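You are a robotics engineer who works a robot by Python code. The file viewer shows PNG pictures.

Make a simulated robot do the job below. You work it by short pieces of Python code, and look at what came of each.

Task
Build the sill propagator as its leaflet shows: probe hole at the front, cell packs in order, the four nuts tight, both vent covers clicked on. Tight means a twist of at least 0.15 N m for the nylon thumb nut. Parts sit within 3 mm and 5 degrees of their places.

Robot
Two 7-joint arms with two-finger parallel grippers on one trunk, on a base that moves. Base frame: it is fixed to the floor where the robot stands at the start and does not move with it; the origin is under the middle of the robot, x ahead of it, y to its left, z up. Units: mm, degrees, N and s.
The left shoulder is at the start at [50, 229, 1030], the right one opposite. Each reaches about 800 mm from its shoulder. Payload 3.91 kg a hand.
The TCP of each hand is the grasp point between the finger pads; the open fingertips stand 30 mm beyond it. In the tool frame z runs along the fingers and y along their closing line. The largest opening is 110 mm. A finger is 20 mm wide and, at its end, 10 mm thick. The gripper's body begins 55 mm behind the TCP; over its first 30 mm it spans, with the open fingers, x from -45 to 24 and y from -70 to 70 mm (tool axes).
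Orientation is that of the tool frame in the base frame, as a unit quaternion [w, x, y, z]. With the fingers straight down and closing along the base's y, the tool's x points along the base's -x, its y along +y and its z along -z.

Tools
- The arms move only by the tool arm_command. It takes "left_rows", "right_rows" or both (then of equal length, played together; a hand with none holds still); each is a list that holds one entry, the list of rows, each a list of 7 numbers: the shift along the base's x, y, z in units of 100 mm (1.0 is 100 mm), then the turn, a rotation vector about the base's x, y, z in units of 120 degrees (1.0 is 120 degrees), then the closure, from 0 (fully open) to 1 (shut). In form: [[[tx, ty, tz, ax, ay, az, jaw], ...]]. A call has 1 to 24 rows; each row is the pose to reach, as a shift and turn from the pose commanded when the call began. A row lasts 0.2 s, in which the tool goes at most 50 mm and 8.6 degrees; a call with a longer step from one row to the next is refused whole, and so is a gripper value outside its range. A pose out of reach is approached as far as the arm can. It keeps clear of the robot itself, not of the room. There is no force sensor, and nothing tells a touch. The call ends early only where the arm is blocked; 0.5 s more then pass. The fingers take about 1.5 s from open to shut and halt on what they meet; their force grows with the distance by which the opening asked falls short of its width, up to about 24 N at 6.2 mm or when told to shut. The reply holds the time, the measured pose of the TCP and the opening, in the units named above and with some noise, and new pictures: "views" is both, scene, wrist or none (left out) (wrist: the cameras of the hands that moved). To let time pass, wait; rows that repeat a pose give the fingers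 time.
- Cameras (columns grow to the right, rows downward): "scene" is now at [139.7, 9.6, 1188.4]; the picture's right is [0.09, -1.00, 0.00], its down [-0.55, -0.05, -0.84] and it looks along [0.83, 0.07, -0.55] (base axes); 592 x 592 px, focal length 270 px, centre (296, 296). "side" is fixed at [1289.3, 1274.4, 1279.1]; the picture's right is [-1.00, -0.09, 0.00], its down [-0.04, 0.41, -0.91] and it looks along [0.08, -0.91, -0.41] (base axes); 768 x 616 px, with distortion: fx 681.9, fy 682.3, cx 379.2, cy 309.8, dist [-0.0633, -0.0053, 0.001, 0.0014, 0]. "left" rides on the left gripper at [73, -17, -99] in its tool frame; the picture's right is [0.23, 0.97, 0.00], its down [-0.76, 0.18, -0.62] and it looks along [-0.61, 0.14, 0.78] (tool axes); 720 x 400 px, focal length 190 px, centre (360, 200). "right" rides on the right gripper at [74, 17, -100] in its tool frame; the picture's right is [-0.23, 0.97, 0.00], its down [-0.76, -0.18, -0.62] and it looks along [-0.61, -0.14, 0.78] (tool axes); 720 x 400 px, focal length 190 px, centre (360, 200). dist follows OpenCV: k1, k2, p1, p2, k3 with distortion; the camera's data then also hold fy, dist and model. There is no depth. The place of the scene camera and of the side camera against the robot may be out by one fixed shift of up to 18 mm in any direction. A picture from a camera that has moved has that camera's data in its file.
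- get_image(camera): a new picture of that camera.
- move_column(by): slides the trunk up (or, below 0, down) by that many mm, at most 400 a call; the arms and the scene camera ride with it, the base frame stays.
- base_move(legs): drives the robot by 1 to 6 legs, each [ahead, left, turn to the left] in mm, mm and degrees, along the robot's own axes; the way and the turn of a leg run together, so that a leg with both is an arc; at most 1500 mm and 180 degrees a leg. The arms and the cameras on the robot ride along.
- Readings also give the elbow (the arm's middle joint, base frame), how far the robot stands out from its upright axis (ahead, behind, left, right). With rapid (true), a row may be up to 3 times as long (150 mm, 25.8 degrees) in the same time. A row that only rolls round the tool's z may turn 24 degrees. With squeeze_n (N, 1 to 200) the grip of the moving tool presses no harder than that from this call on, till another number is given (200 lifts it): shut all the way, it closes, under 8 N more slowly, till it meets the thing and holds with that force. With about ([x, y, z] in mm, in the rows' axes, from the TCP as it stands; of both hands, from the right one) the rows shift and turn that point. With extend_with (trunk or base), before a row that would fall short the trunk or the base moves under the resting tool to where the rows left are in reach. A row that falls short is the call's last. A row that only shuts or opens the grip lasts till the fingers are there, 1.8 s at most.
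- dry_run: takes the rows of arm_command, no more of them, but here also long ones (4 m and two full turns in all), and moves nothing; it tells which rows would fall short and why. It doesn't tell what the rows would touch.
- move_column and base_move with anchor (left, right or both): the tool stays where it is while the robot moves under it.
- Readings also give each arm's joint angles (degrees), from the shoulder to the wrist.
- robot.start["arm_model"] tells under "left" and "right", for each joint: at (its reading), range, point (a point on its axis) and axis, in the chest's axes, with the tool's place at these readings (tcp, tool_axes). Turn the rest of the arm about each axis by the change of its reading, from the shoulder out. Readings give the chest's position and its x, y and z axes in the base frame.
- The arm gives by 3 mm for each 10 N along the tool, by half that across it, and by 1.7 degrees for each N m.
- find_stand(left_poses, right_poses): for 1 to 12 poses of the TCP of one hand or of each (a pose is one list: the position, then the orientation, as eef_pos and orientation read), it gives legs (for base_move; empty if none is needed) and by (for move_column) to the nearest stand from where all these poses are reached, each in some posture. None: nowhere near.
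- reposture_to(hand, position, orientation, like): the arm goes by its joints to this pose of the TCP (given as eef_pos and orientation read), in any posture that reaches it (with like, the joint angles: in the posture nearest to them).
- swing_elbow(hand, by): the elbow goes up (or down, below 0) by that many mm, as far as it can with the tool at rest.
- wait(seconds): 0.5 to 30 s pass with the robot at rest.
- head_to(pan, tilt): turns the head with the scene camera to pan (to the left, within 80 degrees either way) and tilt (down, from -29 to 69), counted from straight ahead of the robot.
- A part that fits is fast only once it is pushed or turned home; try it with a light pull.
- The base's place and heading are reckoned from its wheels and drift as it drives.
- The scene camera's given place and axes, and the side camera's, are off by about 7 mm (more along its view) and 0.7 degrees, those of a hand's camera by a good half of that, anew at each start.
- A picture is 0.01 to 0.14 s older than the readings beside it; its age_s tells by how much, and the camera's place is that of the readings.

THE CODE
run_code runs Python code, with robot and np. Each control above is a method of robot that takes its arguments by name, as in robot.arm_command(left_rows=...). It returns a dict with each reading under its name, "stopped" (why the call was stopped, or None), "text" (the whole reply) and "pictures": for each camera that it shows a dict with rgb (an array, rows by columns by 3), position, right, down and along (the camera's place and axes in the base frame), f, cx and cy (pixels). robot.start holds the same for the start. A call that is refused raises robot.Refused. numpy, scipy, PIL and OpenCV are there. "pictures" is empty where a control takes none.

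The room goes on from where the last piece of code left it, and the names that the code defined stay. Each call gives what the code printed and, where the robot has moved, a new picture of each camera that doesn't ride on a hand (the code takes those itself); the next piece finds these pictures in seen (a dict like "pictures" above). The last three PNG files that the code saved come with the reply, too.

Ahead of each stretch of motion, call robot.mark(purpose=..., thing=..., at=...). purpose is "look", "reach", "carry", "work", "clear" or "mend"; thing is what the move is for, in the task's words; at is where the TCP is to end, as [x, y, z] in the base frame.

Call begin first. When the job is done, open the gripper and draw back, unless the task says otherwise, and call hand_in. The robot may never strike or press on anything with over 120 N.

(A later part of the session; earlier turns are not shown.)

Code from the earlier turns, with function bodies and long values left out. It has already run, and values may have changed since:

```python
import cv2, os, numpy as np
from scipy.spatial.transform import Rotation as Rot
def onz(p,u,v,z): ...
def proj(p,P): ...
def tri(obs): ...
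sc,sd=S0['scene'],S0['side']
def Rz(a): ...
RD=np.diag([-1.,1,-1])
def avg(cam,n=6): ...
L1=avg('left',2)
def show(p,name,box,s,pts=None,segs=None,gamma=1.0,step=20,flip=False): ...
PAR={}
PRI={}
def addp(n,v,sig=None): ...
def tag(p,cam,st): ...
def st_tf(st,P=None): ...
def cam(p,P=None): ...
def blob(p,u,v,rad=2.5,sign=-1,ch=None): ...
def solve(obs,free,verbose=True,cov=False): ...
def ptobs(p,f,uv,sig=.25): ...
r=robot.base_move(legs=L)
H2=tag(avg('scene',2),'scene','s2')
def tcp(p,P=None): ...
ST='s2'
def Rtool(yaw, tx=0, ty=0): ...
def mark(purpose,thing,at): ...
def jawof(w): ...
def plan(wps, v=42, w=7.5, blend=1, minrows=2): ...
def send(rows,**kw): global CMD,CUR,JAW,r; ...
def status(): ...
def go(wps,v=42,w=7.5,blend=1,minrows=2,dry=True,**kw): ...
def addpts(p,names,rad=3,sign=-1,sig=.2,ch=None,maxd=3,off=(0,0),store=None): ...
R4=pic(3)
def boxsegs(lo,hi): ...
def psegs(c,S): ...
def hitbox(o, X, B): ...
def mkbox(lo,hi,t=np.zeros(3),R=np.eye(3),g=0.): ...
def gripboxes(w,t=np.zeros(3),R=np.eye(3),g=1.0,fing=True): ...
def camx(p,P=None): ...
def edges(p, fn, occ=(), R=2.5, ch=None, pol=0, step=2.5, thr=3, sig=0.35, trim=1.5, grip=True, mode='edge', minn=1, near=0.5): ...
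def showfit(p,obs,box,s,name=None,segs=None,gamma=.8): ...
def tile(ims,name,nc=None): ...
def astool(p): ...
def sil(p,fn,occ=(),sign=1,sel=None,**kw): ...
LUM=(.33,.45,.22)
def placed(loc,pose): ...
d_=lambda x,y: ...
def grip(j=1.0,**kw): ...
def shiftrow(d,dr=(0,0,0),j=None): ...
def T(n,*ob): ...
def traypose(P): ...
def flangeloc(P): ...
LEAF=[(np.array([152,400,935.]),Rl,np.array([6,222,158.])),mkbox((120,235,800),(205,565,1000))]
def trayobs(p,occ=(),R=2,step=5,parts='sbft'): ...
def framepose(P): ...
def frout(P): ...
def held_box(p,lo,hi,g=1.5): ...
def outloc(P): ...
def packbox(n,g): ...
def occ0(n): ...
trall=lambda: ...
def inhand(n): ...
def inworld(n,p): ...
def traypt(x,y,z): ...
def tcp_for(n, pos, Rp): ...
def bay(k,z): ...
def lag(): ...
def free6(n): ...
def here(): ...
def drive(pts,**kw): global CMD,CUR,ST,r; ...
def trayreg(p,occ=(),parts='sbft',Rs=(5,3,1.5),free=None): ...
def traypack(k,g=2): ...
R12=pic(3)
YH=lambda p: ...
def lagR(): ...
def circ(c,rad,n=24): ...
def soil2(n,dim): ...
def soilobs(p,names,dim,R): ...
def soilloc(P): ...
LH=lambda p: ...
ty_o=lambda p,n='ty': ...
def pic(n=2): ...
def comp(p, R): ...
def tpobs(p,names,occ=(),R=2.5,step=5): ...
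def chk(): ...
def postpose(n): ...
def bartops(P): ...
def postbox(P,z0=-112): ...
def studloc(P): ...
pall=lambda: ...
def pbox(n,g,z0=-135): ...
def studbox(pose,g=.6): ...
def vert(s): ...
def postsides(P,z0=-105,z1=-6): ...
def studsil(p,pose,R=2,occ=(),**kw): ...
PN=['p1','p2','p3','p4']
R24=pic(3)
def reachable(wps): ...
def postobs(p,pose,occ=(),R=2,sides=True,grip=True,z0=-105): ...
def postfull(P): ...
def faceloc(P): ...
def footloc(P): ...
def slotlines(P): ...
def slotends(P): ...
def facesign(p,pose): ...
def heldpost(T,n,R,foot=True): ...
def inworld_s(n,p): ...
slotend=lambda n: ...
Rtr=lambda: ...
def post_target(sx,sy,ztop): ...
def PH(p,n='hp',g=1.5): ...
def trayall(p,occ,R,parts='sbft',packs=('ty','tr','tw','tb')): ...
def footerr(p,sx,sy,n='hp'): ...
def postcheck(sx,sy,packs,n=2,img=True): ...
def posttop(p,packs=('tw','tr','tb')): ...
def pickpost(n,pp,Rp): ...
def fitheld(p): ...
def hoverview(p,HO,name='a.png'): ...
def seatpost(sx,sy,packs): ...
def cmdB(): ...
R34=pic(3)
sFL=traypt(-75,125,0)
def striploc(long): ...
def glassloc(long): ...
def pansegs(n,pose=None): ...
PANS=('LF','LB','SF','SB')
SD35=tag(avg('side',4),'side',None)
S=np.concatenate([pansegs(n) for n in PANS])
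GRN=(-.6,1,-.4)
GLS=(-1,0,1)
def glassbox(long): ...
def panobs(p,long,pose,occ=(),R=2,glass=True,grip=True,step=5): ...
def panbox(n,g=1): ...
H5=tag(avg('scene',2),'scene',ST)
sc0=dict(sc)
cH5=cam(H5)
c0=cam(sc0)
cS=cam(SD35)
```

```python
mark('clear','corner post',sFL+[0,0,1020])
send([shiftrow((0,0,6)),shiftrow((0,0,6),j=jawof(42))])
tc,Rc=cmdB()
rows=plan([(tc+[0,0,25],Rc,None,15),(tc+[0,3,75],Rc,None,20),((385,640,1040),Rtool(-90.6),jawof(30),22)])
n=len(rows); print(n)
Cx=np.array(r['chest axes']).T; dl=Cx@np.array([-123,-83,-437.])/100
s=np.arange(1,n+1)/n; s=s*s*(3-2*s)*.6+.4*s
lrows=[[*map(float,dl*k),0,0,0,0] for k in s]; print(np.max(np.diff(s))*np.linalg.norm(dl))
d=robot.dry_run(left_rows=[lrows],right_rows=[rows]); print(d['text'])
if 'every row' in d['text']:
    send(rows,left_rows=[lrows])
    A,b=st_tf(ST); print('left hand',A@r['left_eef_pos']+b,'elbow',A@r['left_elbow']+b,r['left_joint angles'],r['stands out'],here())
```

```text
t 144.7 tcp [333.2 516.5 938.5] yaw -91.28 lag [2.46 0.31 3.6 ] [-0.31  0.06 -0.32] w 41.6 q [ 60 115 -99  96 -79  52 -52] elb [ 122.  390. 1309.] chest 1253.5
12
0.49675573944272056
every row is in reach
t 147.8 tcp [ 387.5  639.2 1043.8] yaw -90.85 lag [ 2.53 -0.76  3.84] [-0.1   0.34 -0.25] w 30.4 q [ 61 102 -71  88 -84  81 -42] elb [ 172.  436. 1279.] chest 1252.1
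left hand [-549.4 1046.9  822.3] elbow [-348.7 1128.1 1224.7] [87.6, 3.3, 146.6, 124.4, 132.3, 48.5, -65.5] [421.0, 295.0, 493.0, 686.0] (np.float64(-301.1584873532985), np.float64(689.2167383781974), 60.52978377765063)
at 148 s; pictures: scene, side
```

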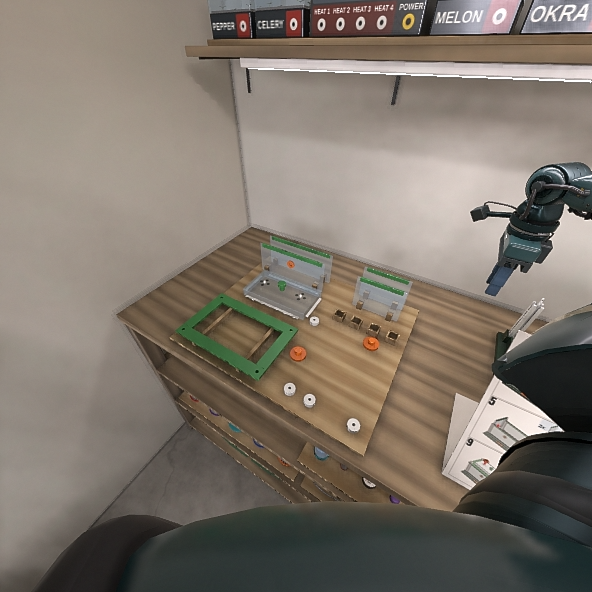

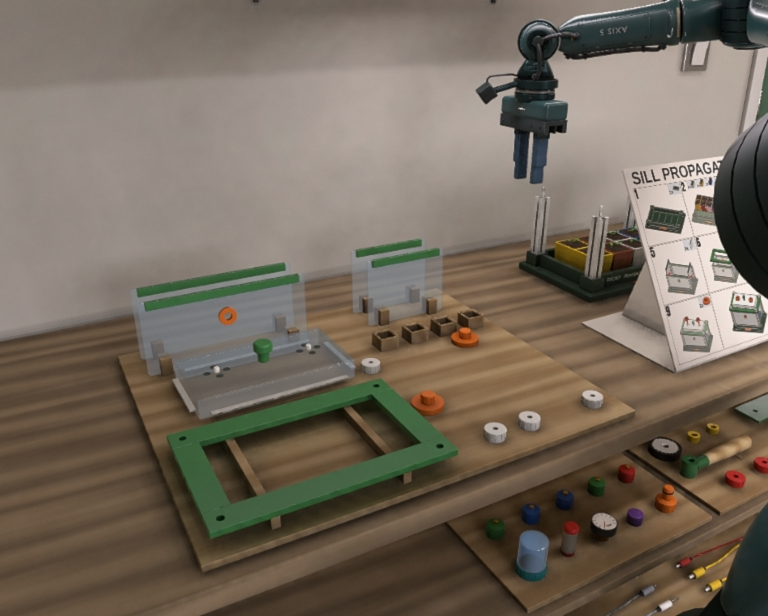

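```python
R36=pic(3); SD36=tag(avg('side',4),'side',None)
pl=np.array([*PAR['LF'][:2],PAR['LF'][2]+7]); mark('reach','long panel with the probe hole',pl)
R37=drive([(-298.5,940,None)])
A,b=st_tf(ST); print('left elbow',A@r['left_elbow']+b,'hand',A@r['left_eef_pos']+b)
for Rr in (8,4,2):
    o37=sum([panobs(R37,False,free6(n),[],Rr) for n in ('SF','SB')],[]); solve(o37,[ST],verbose=Rr<3)
showfit(R37,o37,(200,0,560,250),3,'a.png',segs=np.concatenate([pansegs(n) for n in PANS[2:]]));
```

```text
legs [[219.6, 121.1, 0.0]] here [-302.1  944.    60.3]
t 150.3 tcp [ 387.8  889.8 1044.1] yaw -91.04 lag [ 2.52 -0.77  3.85] [-0.1   0.34 -0.25] w 30.4 q [ 61 102 -71  88 -84  81 -42] elb [ 174.  689. 1279.] chest 1250.3
left elbow [-349.2 1381.8 1219.6] hand [-549.2 1301.5  822.2]
s5 [-1.07 -0.42  0.31] +- [0.13 1.2  0.09]
n 105 med px 0.176 rms 0.448
at 150 s; pictures: scene, side, a.png
```

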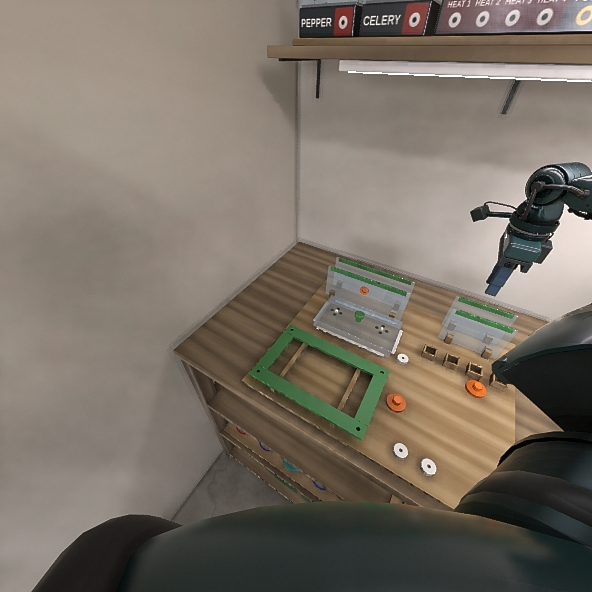

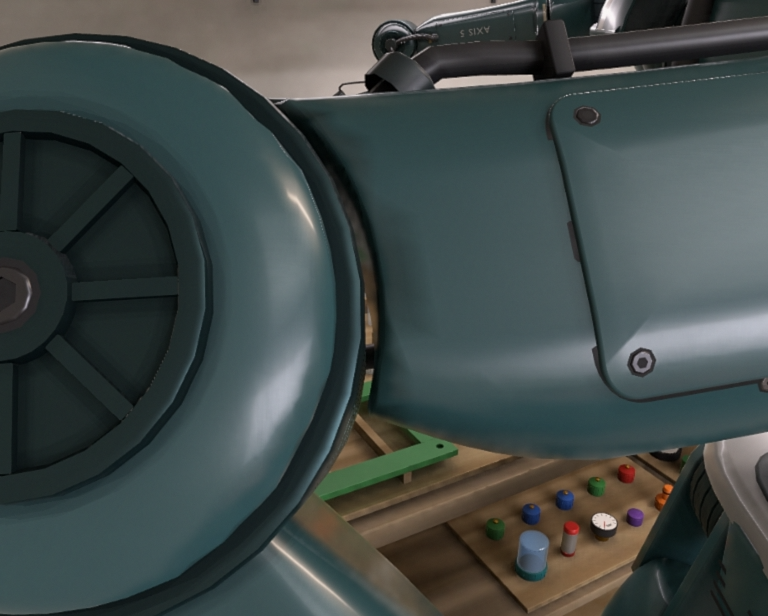

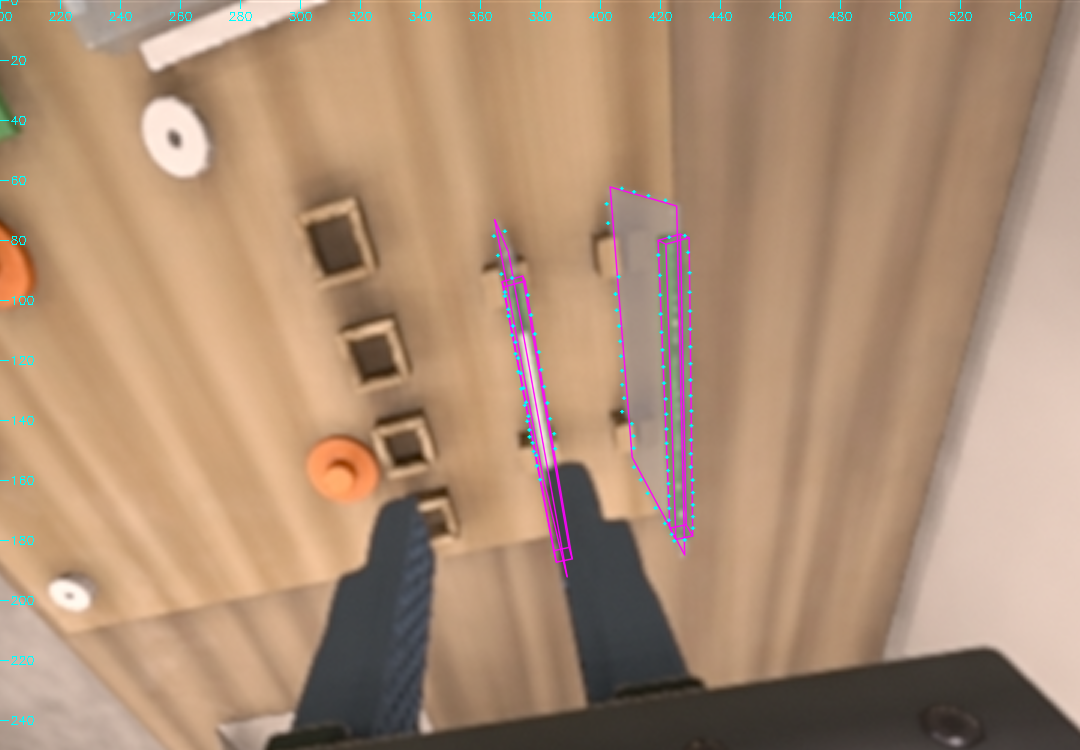

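```python
Rl_=Rtool(-90+PAR['LF'][5],10); off=np.array([1.5,0,2.5])
go([(pl-off+[0,-30,85],Rl_,None),(pl-off+[0,0,60],Rl_,None),(pl-off+[0,0,35],Rl_,None,20)])
R38=pic(3)
for Rr in (5,3,1.5):
    o=panobs(R38,True,free6('LF'),[],Rr)+panobs(R38,True,free6('LB'),[],Rr,glass=False); solve(o+o37,[ST,R38['jit'],R37['jit']],verbose=Rr<2)
print(tcp(R38)[0]-pl)
showfit(R38,o,(160,0,520,250),3.5,'a.png',segs=np.concatenate([pansegs(n) for n in PANS[:2]]));
```

```text
t 152.5 tcp [ 411.  1158.9  960.3] yaw -90.67 lag [1.92 0.74 5.2 ] [-0.03  0.6  -0.12] w 30.4 q [ 66  58 -69  55 -94  76 -35] elb [ 227.  892. 1186.] chest 1249.1
s5 [-0.69  2.8   0.2 ] +- [0.91 1.71 0.11]
j49 [ 0.68  1.71 -5.83  0.09  0.16 -0.03] +- [0.9  0.99 0.22 0.13 0.06 0.11]
j48 [-0.64 -1.7  -0.28 -0.03 -0.07  0.07] +- [0.9  0.99 0.48 0.13 0.08 0.11]
n 230 med px 0.236 rms 0.515
[ 1.9  4.3 31.9]
at 153 s; pictures: scene, side, a.png
```

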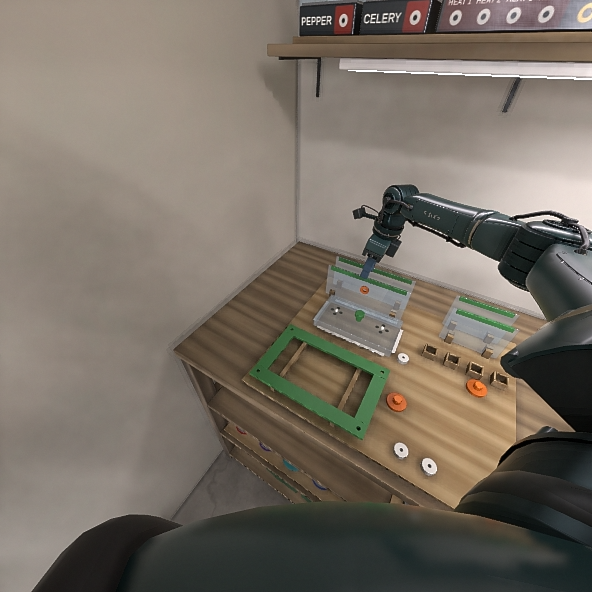

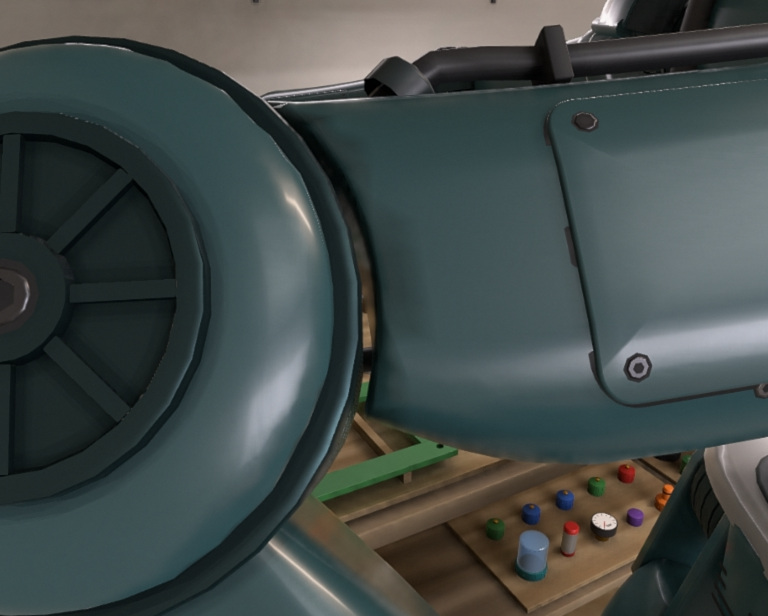

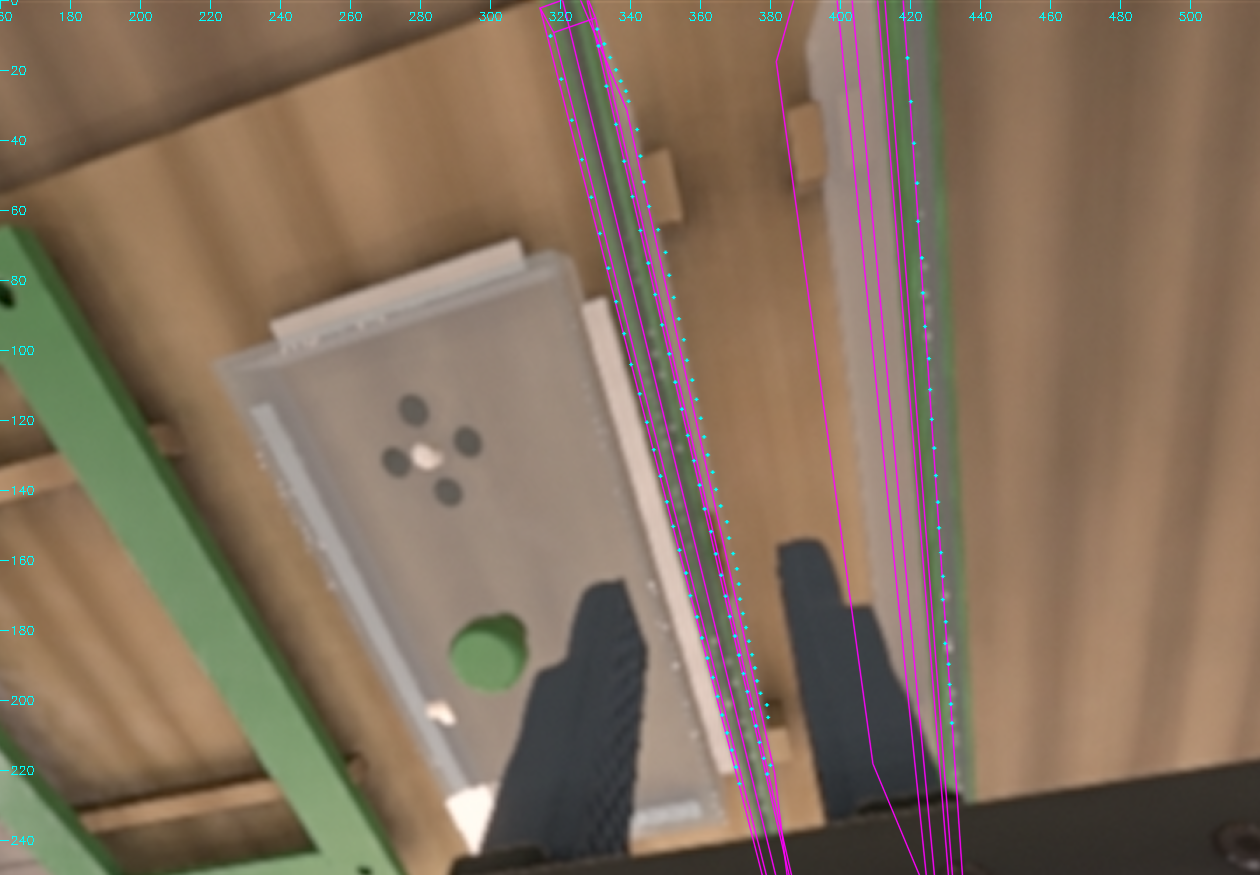

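```python
addp('LB',[466.4,1157.5,915.6,.1,1.5,-.56],[3,1.5,.3,.1,.2,.3]); PAR[R38['jit']][:]=0; PAR[R37['jit']][:]=0
for Rr in (4,2,1.5):
    o=panobs(R38,True,free6('LF'),[],Rr)+panobs(R38,True,free6('LB'),[],Rr)+addpts(R38,['hBL'],rad=4,maxd=3)
    ob=panobs(R4,True,free6('LB'),[],Rr,glass=False)+panobs(SD35,True,free6('LB'),[],1.5,glass=False)
    o37b=o37+addpts(R37,['n4','n1'],rad=4,maxd=3)
    solve(o+o37b+ob,[ST,R38['jit'],R37['jit'],'LB'],verbose=Rr<2)
print(tcp(R38)[0]-pl)
showfit(R38,o,(280,0,480,250),3,'a.png',segs=np.concatenate([pansegs(n) for n in PANS[:2]]));
```

```text
hBL [162.6  86.5] [-1.9 -2.3] ; 
n4 [258.   46.9] [ 0.1 -0.7] ; n1 [222.9 198.4] [0.1 0.1] ; 
hBL [161.   84.3] [-0.3 -0. ] ; 
n4 [257.9  46.1] [0.2 0.1] ; n1 [222.9 198.3] [0.2 0.2] ; 
hBL [161.   84.2] [-0.3  0.1] ; 
n4 [257.9  46.1] [0.2 0.1] ; n1 [222.9 198.3] [0.1 0.2] ; 
s5 [-0.43  2.19  0.05] +- [0.9  1.6  0.11]
j49 [ 0.7  -0.15  0.36 -0.12  0.18  0.02] +- [0.89 0.93 0.3  0.12 0.05 0.11]
j48 [-0.66  0.15  0.72  0.21 -0.05  0.03] +- [0.89 0.93 0.36 0.1  0.07 0.11]
LB [ 466.91 1154.63  915.06    0.05    1.65   -0.57] +- [0.14 0.35 0.11 0.06 0.08 0.08]
n 422 med px 0.297 rms 0.457
[ 2.8 -0.1 38.1]
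at 153 s; pictures: a.png
```

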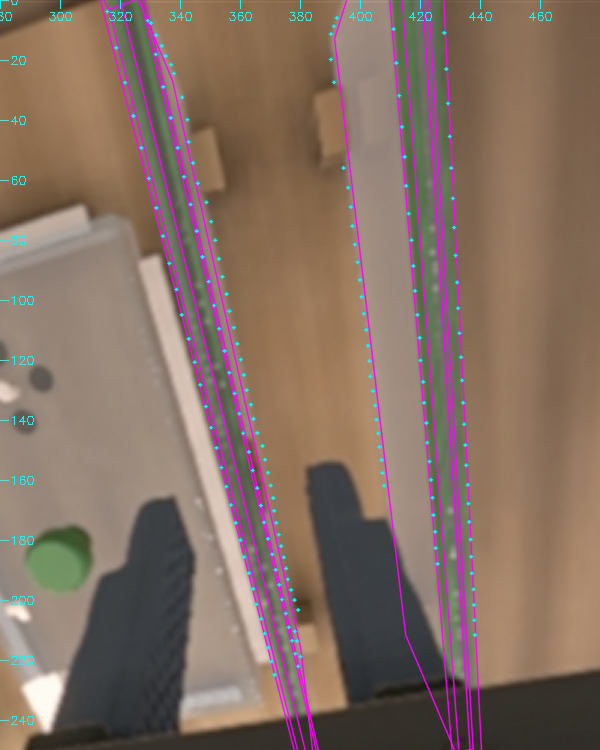

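```python
pl=np.array([408.4,PAR['LF'][1]+2,PAR['LF'][2]+6]); Rl_=Rtool(-90+PAR['LF'][5],14)
pc,Rc=comp(pl,Rl_)
go([(pc+[0,0,14],Rc,None,16),(pc,Rc,None,10)]); 
R39=pic(3)
grip()
R40=pic(3)
tile([show(q,None,(200,0,460,250),3,gamma=.8) for q in (R39,R40)],'a.png')
```

```text
t 154.0 tcp [ 407.8 1158.8  918.9] yaw -90.63 lag [ 2.03 -0.74  2.93] [ 0.2   0.47 -0.17] w 30.4 q [ 60  59 -68  56 -92  66 -37] elb [ 225.  881. 1166.] chest 1249.1
t 154.7 tcp [ 407.7 1158.9  918.9] yaw -90.63 lag [ 1.94 -0.67  2.92] [ 0.21  0.48 -0.17] w 6.5 q [ 60  59 -68  56 -92  66 -37] elb [ 225.  881. 1166.] chest 1249.1
at 155 s; pictures: scene, side, a.png
```

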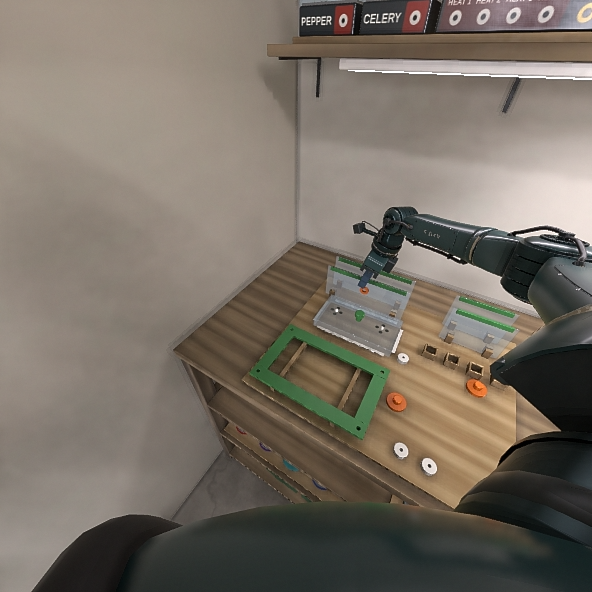

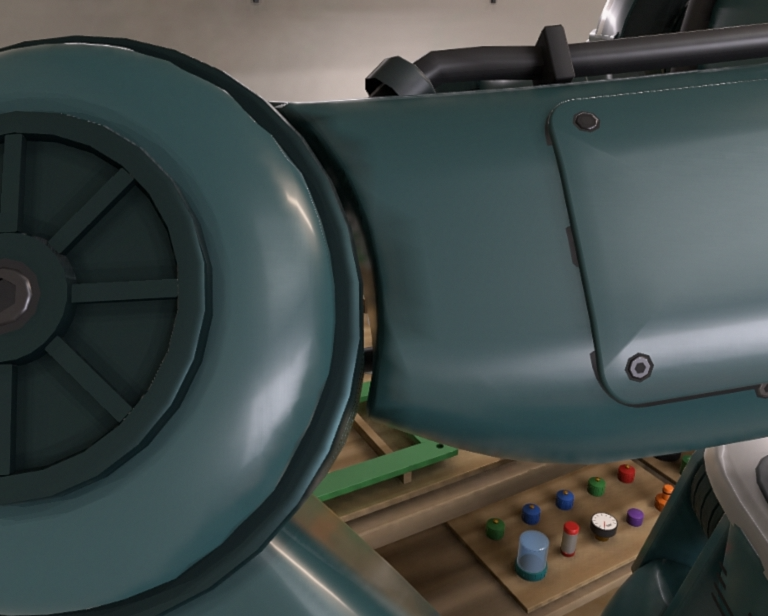

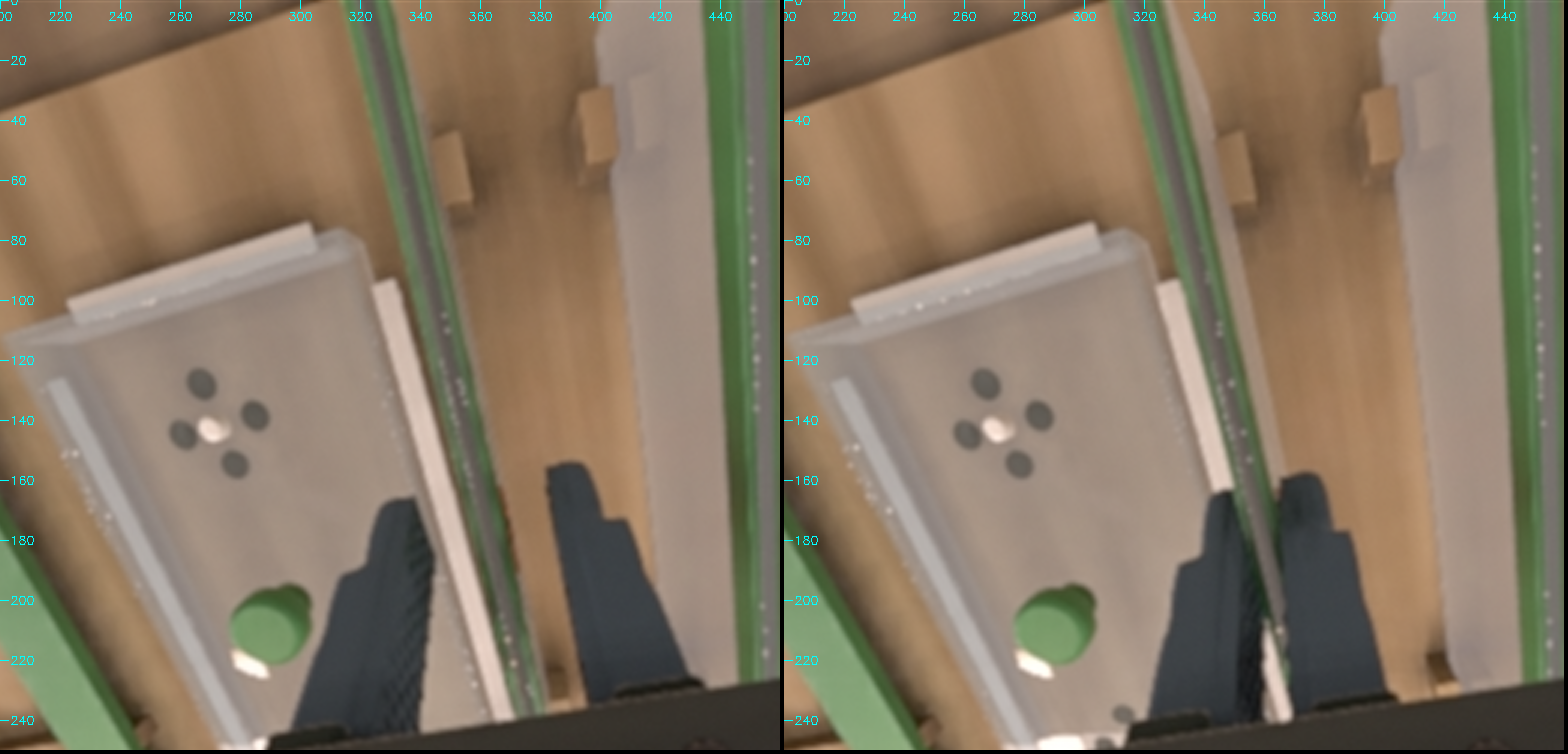

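```python
cS=cam(SD35); g_=lambda x,y:(125+x/4.4,230+y/4.4)
X1=T('ventL hole',(cam(R38),(160+414/3.5,411/3.5)),(cam(R39),(200+202/3,384/3)))
XR=T('pegR',(cam(R4),d_(873,127)),(cS,g_(805,505))); XL=T('pegL',(cam(R38),(160+422/3.5,455/3.5)),(cS,g_(402,604)))
T('holeR front',(cam(R4),d_(871,78)),(cS,g_(821,537))); T('holeR back',(cam(R4),d_(872,172)),(cS,g_(785,504)))
T('holeL front',(cam(R38),(160+396/3.5,462/3.5)),(cS,g_(414,639))); T('holeL left',(cam(R38),(160+414/3.5,411/3.5)),(cS,g_(358,631)))
T('knob top',(cam(R38),(160+487/3.5,657/3.5)),(cS,g_(604,490)),(cam(R4),d_(1122,55)))
```

```text
ventL hole [ 325.1 1214.2  844. ] [0.1, 0.1]
pegR [ 322.3 1069.6  844.5] [0.1, 0.1]
pegL [ 321.8 1201.1  844.3] [0.1, 0.1]
holeR front [ 309.1 1070.3  839.3] [0.0, 0.0]
holeR back [ 335.8 1070.8  839.1] [0.2, 0.2]
holeL front [ 309.4 1201.4  838.7] [0.3, 0.3]
holeL left [ 322.5 1214.5  838.4] [0.4, 0.4]
knob top [ 322.8 1135.4  864.8] [1.6, 0.9, 1.7]
at 155 s; pictures: none, as the robot has not moved
```

```python
addp('lid',[322.5,1135.5,839,0,0,-.5],[5,5,3,.1,.1,1]); addp('ld',[65.5,13.2,5.5],2)   # vent half spacing, hole radius, peg height
def lidholes(P):
    a,h,_=P['ld']; return np.array([(dx*h,s*a+dy*h,0) for s in (-1,1) for dx,dy in ((-1,0),(1,0),(0,-1),(0,1))],float)
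def blobobs(p,fn,occ=(),size=4.5,sign=-1,maxd=4,ch=None,sig=.2,grip=True):
    c=camx(p); X=fn(PAR); U=proj(c,X); ok=np.ones(len(X),bool); occ=list(occ)
    if grip and p['cam']=='right': occ+=gripboxes(p['w'],g=3) if p.get('tool') else gripboxes(p['w'],*tcp(p),g=3)
    for B in occ: ok&=~hitbox(c['position'],X,B)
    I=[];UV=[];Hh,Ww=p['rgbf'].shape[:2]
    for i in np.where(ok)[0]:
        z=(X[i]-c['position'])@c['along']
        if z<20: continue
        rad=max(2.2,1.45*size*c['f']/z)
        if not(rad<U[i,0]<Ww-rad and rad<U[i,1]<Hh-rad): continue
        with np.errstate(all='ignore'): u=blob(p,*U[i],rad=rad,sign=sign,ch=ch)
        if np.linalg.norm(u-U[i])<maxd: I.append(i);UV.append(u)
    return [ptobs(p,lambda P:fn(P)[I],UV,sig)] if I else []
LIDH=placed(lidholes,free6('lid'))
for it in range(2):
    LO=sum([blobobs(p,LIDH,size=3.6) for p in (R4,R12,R38,R39,SD35)],[])
    o39=panobs(R39,True,free6('LF'),[],3,glass=False)+panobs(R39,True,free6('LB'),[],3)
    solve(LO+o39+o+o37b,['lid','ld',R39['jit'],R38['jit']],verbose=it==1)
PAR[R40['jit']][:]=PAR[R39['jit']]
tg,Rg=tcp(R40); a=PAR['LF'][:3].copy(); a[0]=tg[0]; B=Rz(PAR['LF'][5]); h=Rg.T@(a-tg)
addp('hg',[*h,*np.degrees(Rot.from_matrix(RD.T@Rg.T@B).as_rotvec())],[.7,.5,.7,.4,.4,.4]); print(PAR['hg'],tg)
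mark('carry','long panel with the probe hole',traypt(-75,0,955))
tc,Rc=cmdB()
go([(tc+[0,0,28],Rc,None,14),(tc+[-8,-20,120],Rc,None),((372,1010,1075),Rc,None)],v=44)
R41=pic(4); T41=astool(R41)
showfit(T41,[],(290,0,400,240),4,'a.png',segs=pansegs('L',inhand('hg')));
```

```text
lid [ 322.26 1136.19  839.09   -0.     -0.02    0.24] +- [0.06 0.08 0.08 0.06 0.1  0.05]
ld [65.81 13.13  5.5 ] +- [0.07 0.05 2.  ]
j50 [1.12 0.49 1.56 0.05 0.18 0.02] +- [0.12 0.4  0.11 0.11 0.05 0.05]
j49 [ 0.91  0.19  0.72 -0.03  0.27  0.05] +- [0.15 0.48 0.16 0.11 0.05 0.04]
n 461 med px 0.278 rms 0.496
[ -2.4   0.    4.4 -11.3 -11.3  89.5] [ 408.8 1159.4  920.5]
t 157.1 tcp [ 372.6 1012.6 1077.4] yaw -90.63 lag [0.61 2.58 2.45] [ 0.06  0.48 -0.17] w 6.5 q [ 64  94 -63  91 -81  79 -32] elb [ 194.  723. 1260.] chest 1249.1
at 157 s; pictures: scene, side, a.png
```

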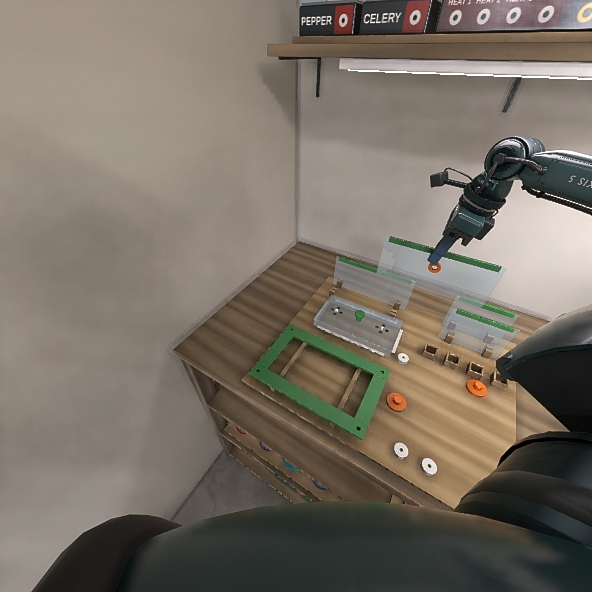

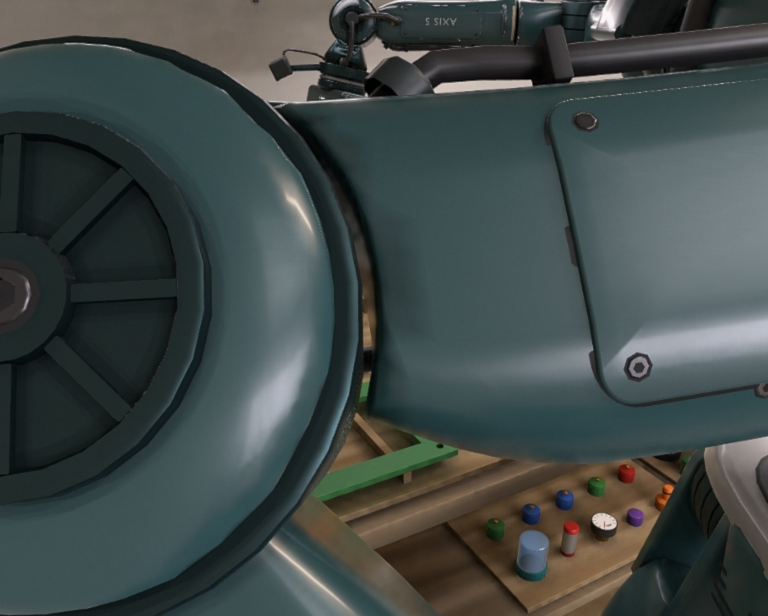

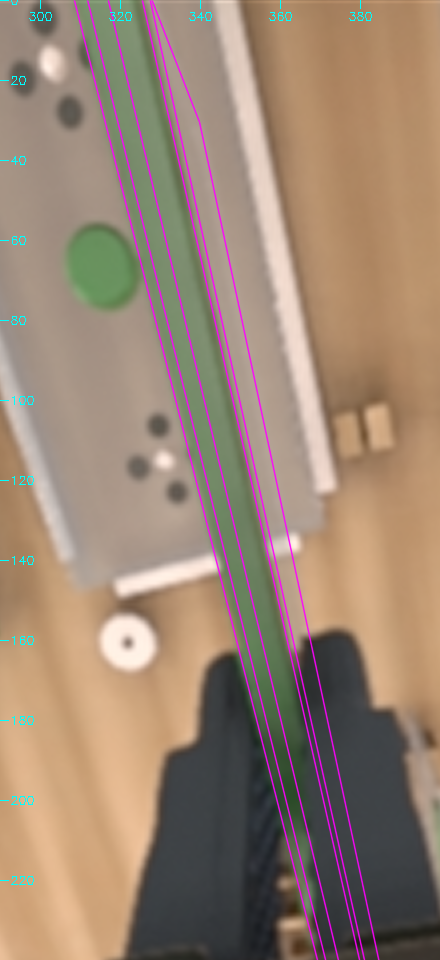

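```python
R42=drive([(-304,620,None)]); SD42=tag(avg('side',5),'side',None); T42=astool(R42)
for n,(sx,sy) in dict(qBL=(1,1),qFL=(-1,1),qBR=(1,-1),qFR=(-1,-1)).items(): addp(n,[*traypt(sx*75,sy*125,950),0,0,PAR['tray'][2]],[1.5,1.5,.7,.7,.7,1])
QN=('qBL','qFL','qBR','qFR')
qbox=lambda n,g=1.5:mkbox((-10,-10,-134),(10,10,18),*free6(n)(PAR),g)
qsegs=lambda ns=QN:np.concatenate([placed(f,free6(n))(PAR) for n in ns for f in (postfull,studloc)])
tile([showfit(R42,[],(280,0,480,245),4,segs=np.concatenate([pansegs('L',inworld('hg',R42)),placed(flangeloc,traypose)(PAR),qsegs(QN[:2])]))],'a.png')
showfit(SD42,[],(430,80,640,300),5,'b.png',segs=np.concatenate([pansegs('L',inworld('hg',R42)),qsegs(QN[:2])]));
```

```text
legs [[-282.9, -156.0, 0.0]] here [-304.8  620.9   60.3]
t 159.6 tcp [ 368.2  688.9 1078.1] yaw -90.76 lag [0.61 2.58 2.45] [ 0.06  0.48 -0.17] w 6.5 q [ 64  94 -63  91 -81  79 -32] elb [ 192.  400. 1259.] chest 1248.0
at 160 s; pictures: scene, side, a.png, b.png
```

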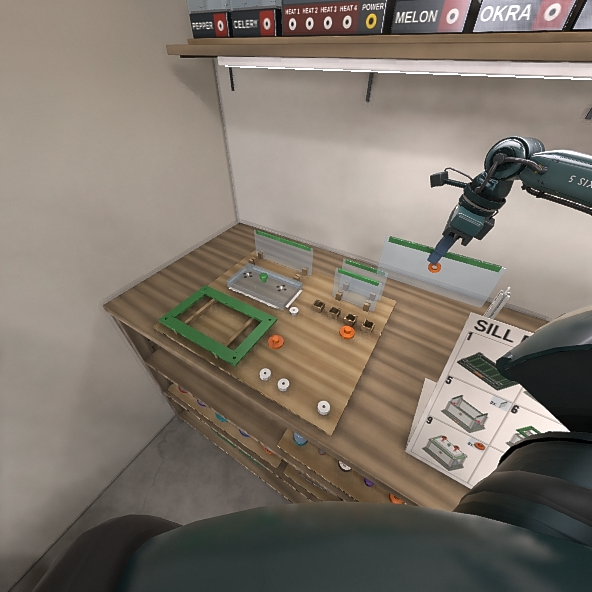

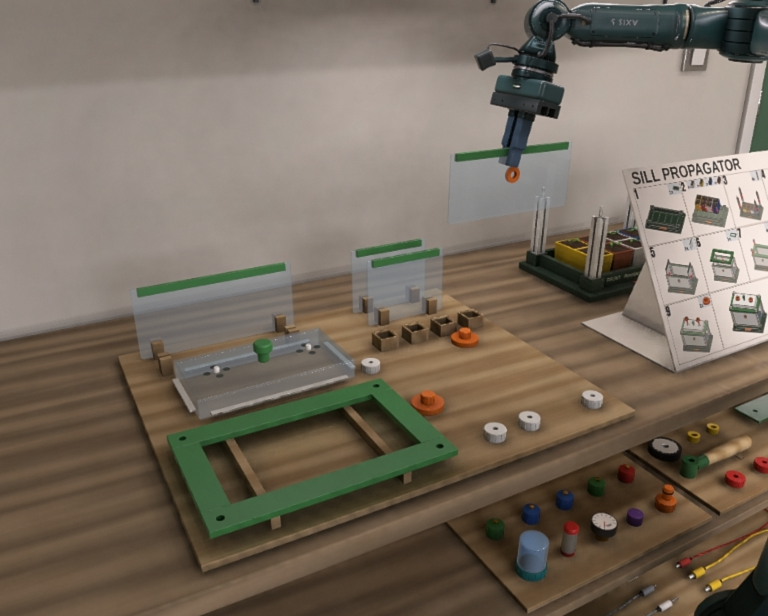

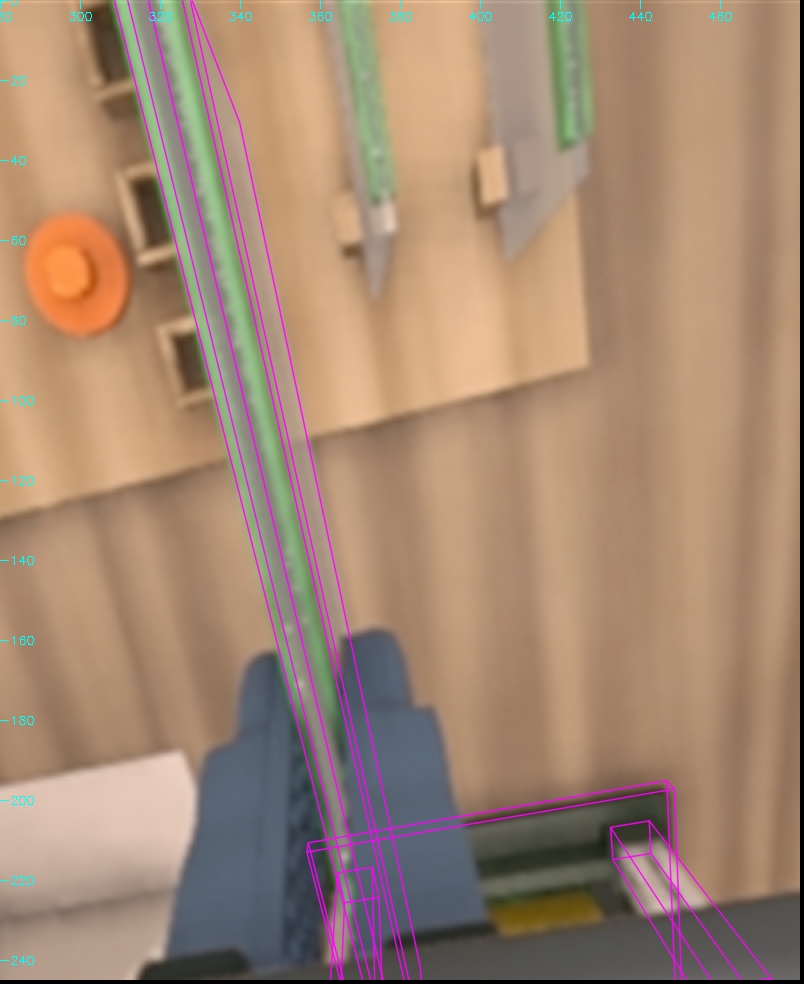

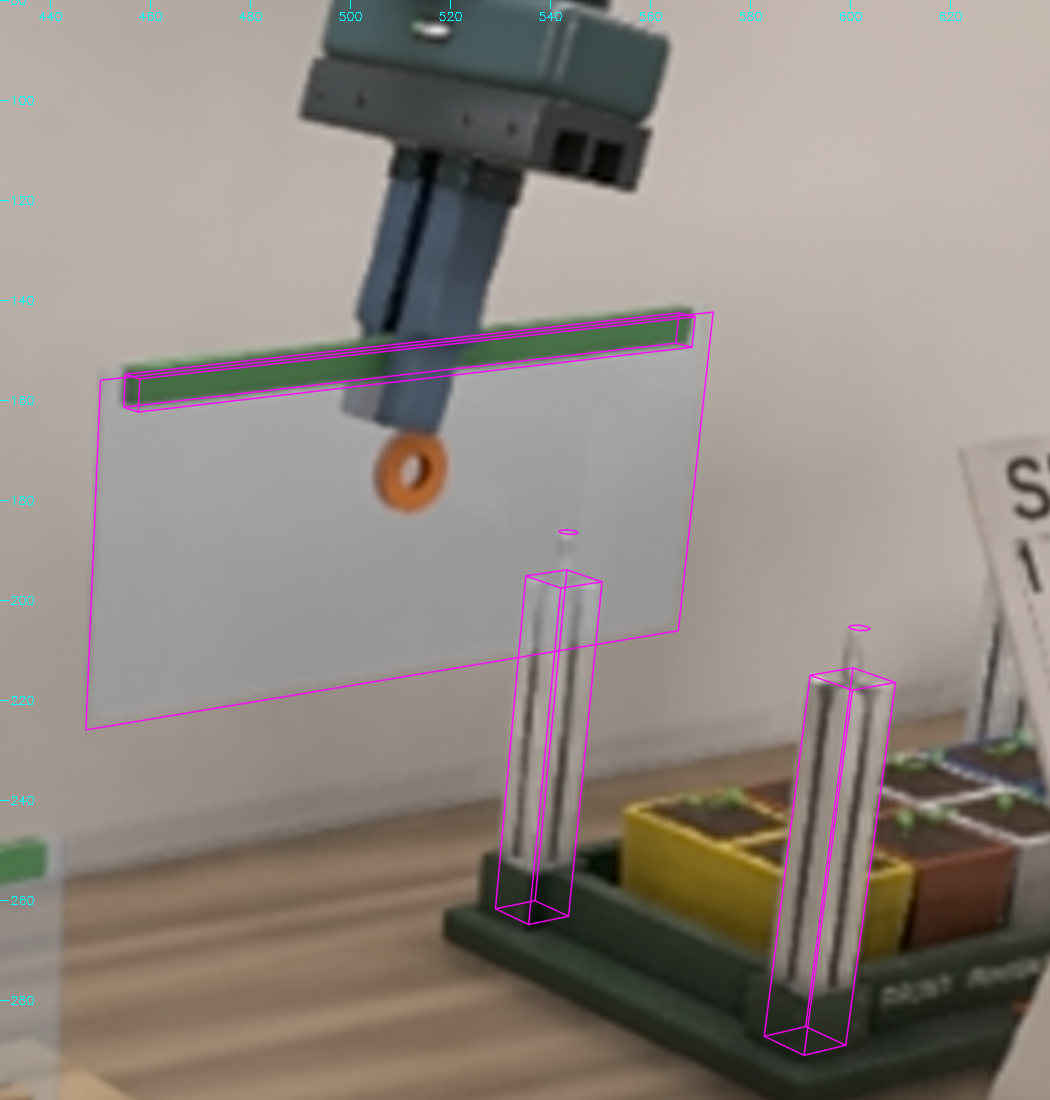

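```python
Rl_=Rtool(-90+PAR['tray'][2],14)
go([((385,640,1093),Rl_,None),((398,395,1093),Rl_,None)],v=44)
R43=pic(4); T43=astool(R43); SD43=tag(avg('side',4),'side',None)
GH=lambda p,long=True:[mkbox((-4,-121 if long else -71,-109),(4,121 if long else 71,0),*inworld('hg',p)(PAR),1.5)]
for Rr in (6,3,2):
    o43=trayall(R43,GH(R43)+[qbox(n,3) for n in QN],Rr); solve(o43,[ST],verbose=Rr<3)
solve(o43,[R43['jit']])
showfit(R43,o43,(230,0,490,250),5,'a.png',gamma=.75,segs=np.concatenate([placed(f,free6(n))(PAR) for n in QN for f in (bartops,)]));
```

```text
t 162.1 tcp [ 399.6  399.1 1092.7] yaw -91.3 lag [ 1.63  4.11 -0.32] [ 0.07  0.58 -0.19] w 6.5 q [ 68 118 -80  70 -63  82 -78] elb [ 103.  308. 1298.] chest 1249.1
s6 [1.26 1.62 0.18] +- [0.25 0.86 0.07]
n 125 med px 0.185 rms 0.276
j54 [ 0.96  0.33 -0.14 -0.05  0.15  0.02] +- [0.53 0.58 0.3  0.09 0.08 0.06]
n 125 med px 0.146 rms 0.262
at 162 s; pictures: scene, side, a.png
```

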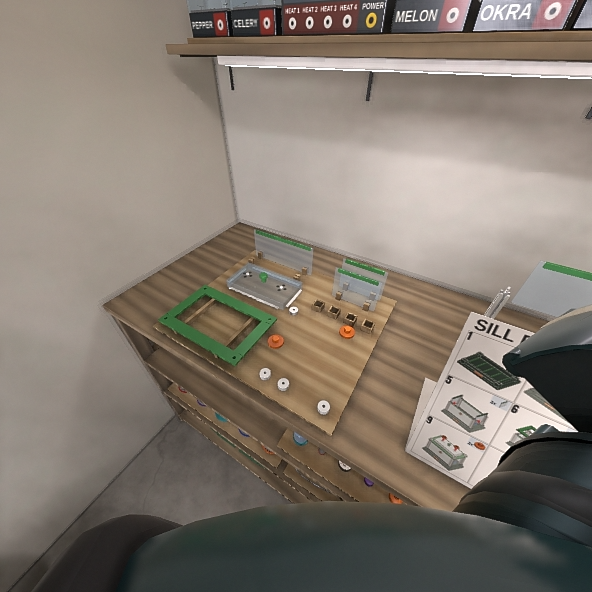

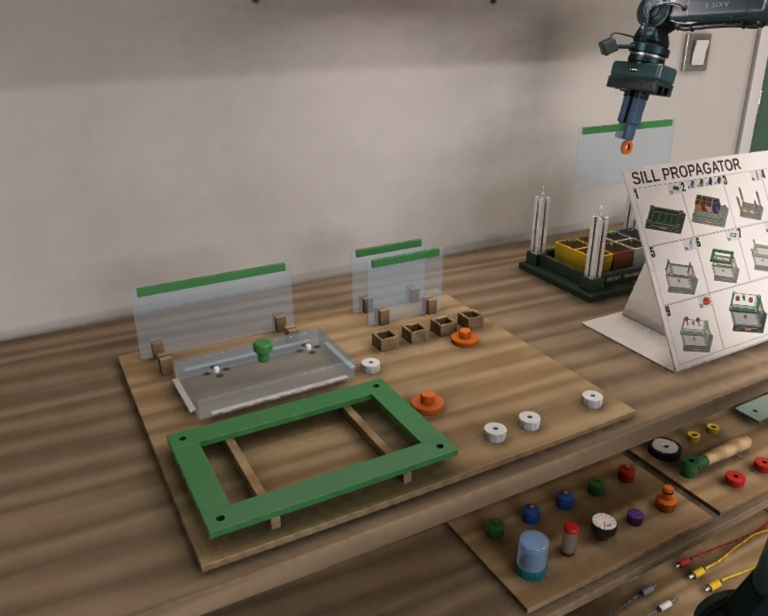

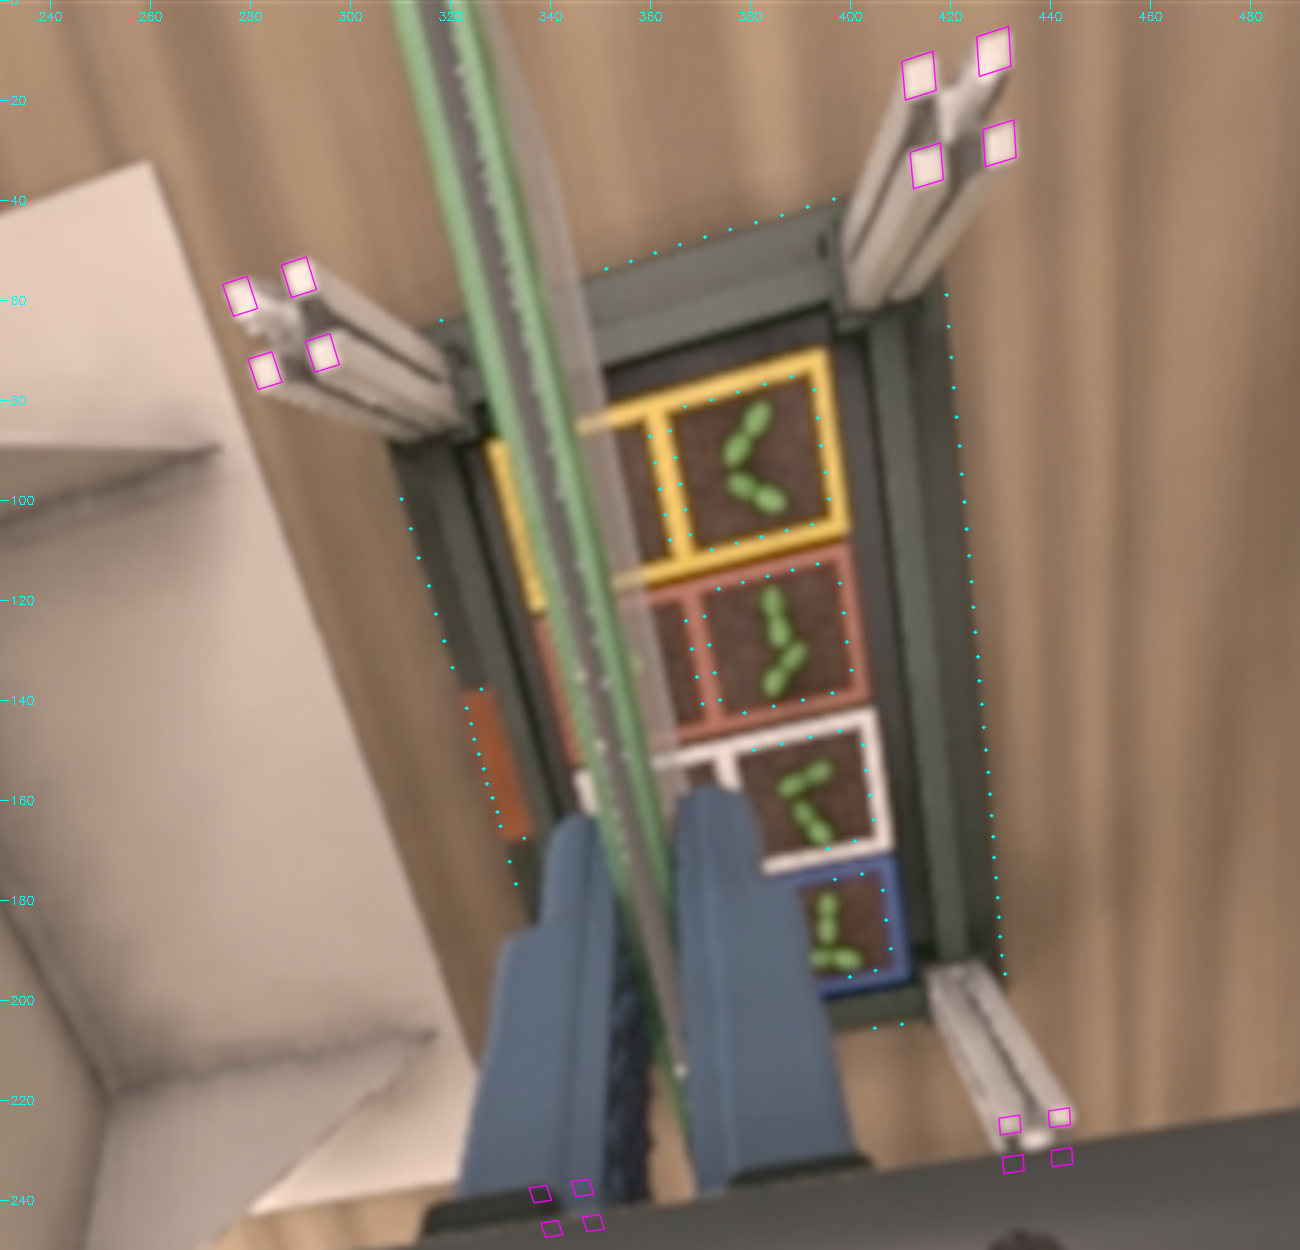

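```python
def heldpan(T,long,R=2):
    def stripe(P):
        g=P['gd']; l=g[1] if long else g[3]; return np.array([[(-g[4],l,0),(-g[4],12,0)],[(g[4],12,-g[5]),(g[4],l,-g[5])]],float)
    def gle(P):
        g=P['gd']; l=g[0] if long else g[2]; return np.array([[(1.5,-10,-g[6]),(1.5,l,-g[6])],[(1.5,l,-g[6]),(1.5,l,-15)]],float)
    c=camx(T); uv=psegs(c,placed(stripe,inhand('hg'))(PAR)); a,b=uv[0]; D=(b-a)/np.linalg.norm(b-a); sg=1 if (uv[1].mean(0)-a)@np.array([D[1],-D[0]])>0 else -1
    o=edges(T,placed(stripe,inhand('hg')),R=R,ch=GRN,pol=sg,step=4,thr=2,grip='all',near=.3,sig=.4)
    o+=edges(T,placed(gle,inhand('hg')),R=R,ch=(-.55,0,1),pol=sg,step=3,thr=1,grip='all',near=.3,sig=.4)
    return o
def panside(SDp,p,long,R=2.5):
    pose=inworld_s('hg',p); occ=gripboxes(7,*tcp(p),g=3)+LEAF
    return panobs(SDp,long,pose,occ,R,glass=False,step=3)+sil(SDp,placed(glassbox(long),pose),occ+[qbox(n,3) for n in QN],R=R,ch=GLS,step=4,thr=.8,sig=.6,sel=lambda s:s[:,2].min()<pose(PAR)[0][2]-50)
def panerr(p,tgt,yaw=0):
    a,B=inworld('hg',p)(PAR); Rt=Rtr()@Rz(yaw); L=PAR['gd'][0] if yaw==0 else PAR['gd'][2]; out=[]
    for s in (1,-1): out.append(Rt.T@(a+B@[0,s*L,-108.4]-tgt-Rt@[0,s*L,0]))
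    print('near corner',out[0],'far corner',out[1],'tilt',np.degrees(Rot.from_matrix(Rt.T@B).as_rotvec()).round(2)); return out
PRI['so'][1][:]=3
for Rr in (3,1.5):
    HO=heldpan(T43,True,Rr)+heldpan(T42,True,Rr); HS=panside(SD43,R43,True,Rr); solve(HO+HS,['hg','so'],verbose=Rr<2)
for Rr in (2,1.2):
    oq=sum([edges(R43,placed(bartops,free6(n)),[studbox(free6(n))],R=Rr,ch=LUM,pol=1,step=2,thr=6,sig=.3,trim=1) for n in QN],[]); solve(oq+o43,['qBL','qFL','qBR',R43['jit']],verbose=False)
for n in QN: print(n,PAR[n]-PRI[n][0])
tile([showfit(T43,HO,(295,0,385,180),5,segs=None),showfit(SD43,HS,(565,110,685,200),7,segs=pansegs('L',inworld_s('hg',R43)))],'a.png')
def pan_target(x,y,ztop,yaw=0): return tcp_for('hg',traypt(x,y,ztop),Rtr()@Rz(yaw))
```

```text
hg [ -2.68  -1.19   9.72 -11.14 -11.17  89.62] +- [0.38 0.09 0.5  0.07 0.07 0.04]
so [ 2.64 -5.87  5.18] +- [1.44 1.58 0.6 ]
n 317 med px 0.226 rms 0.301
qBL [ 0.4 -0.2 -0.5 -0.5  0.3 -0.1]
qFL [ 0.2 -0.3 -0.1 -0.1  0.  -0.1]
qBR [0. 0. 0. 0. 0. 0.]
qFR [0. 0. 0. 0. 0. 0.]
at 162 s; pictures: a.png
```

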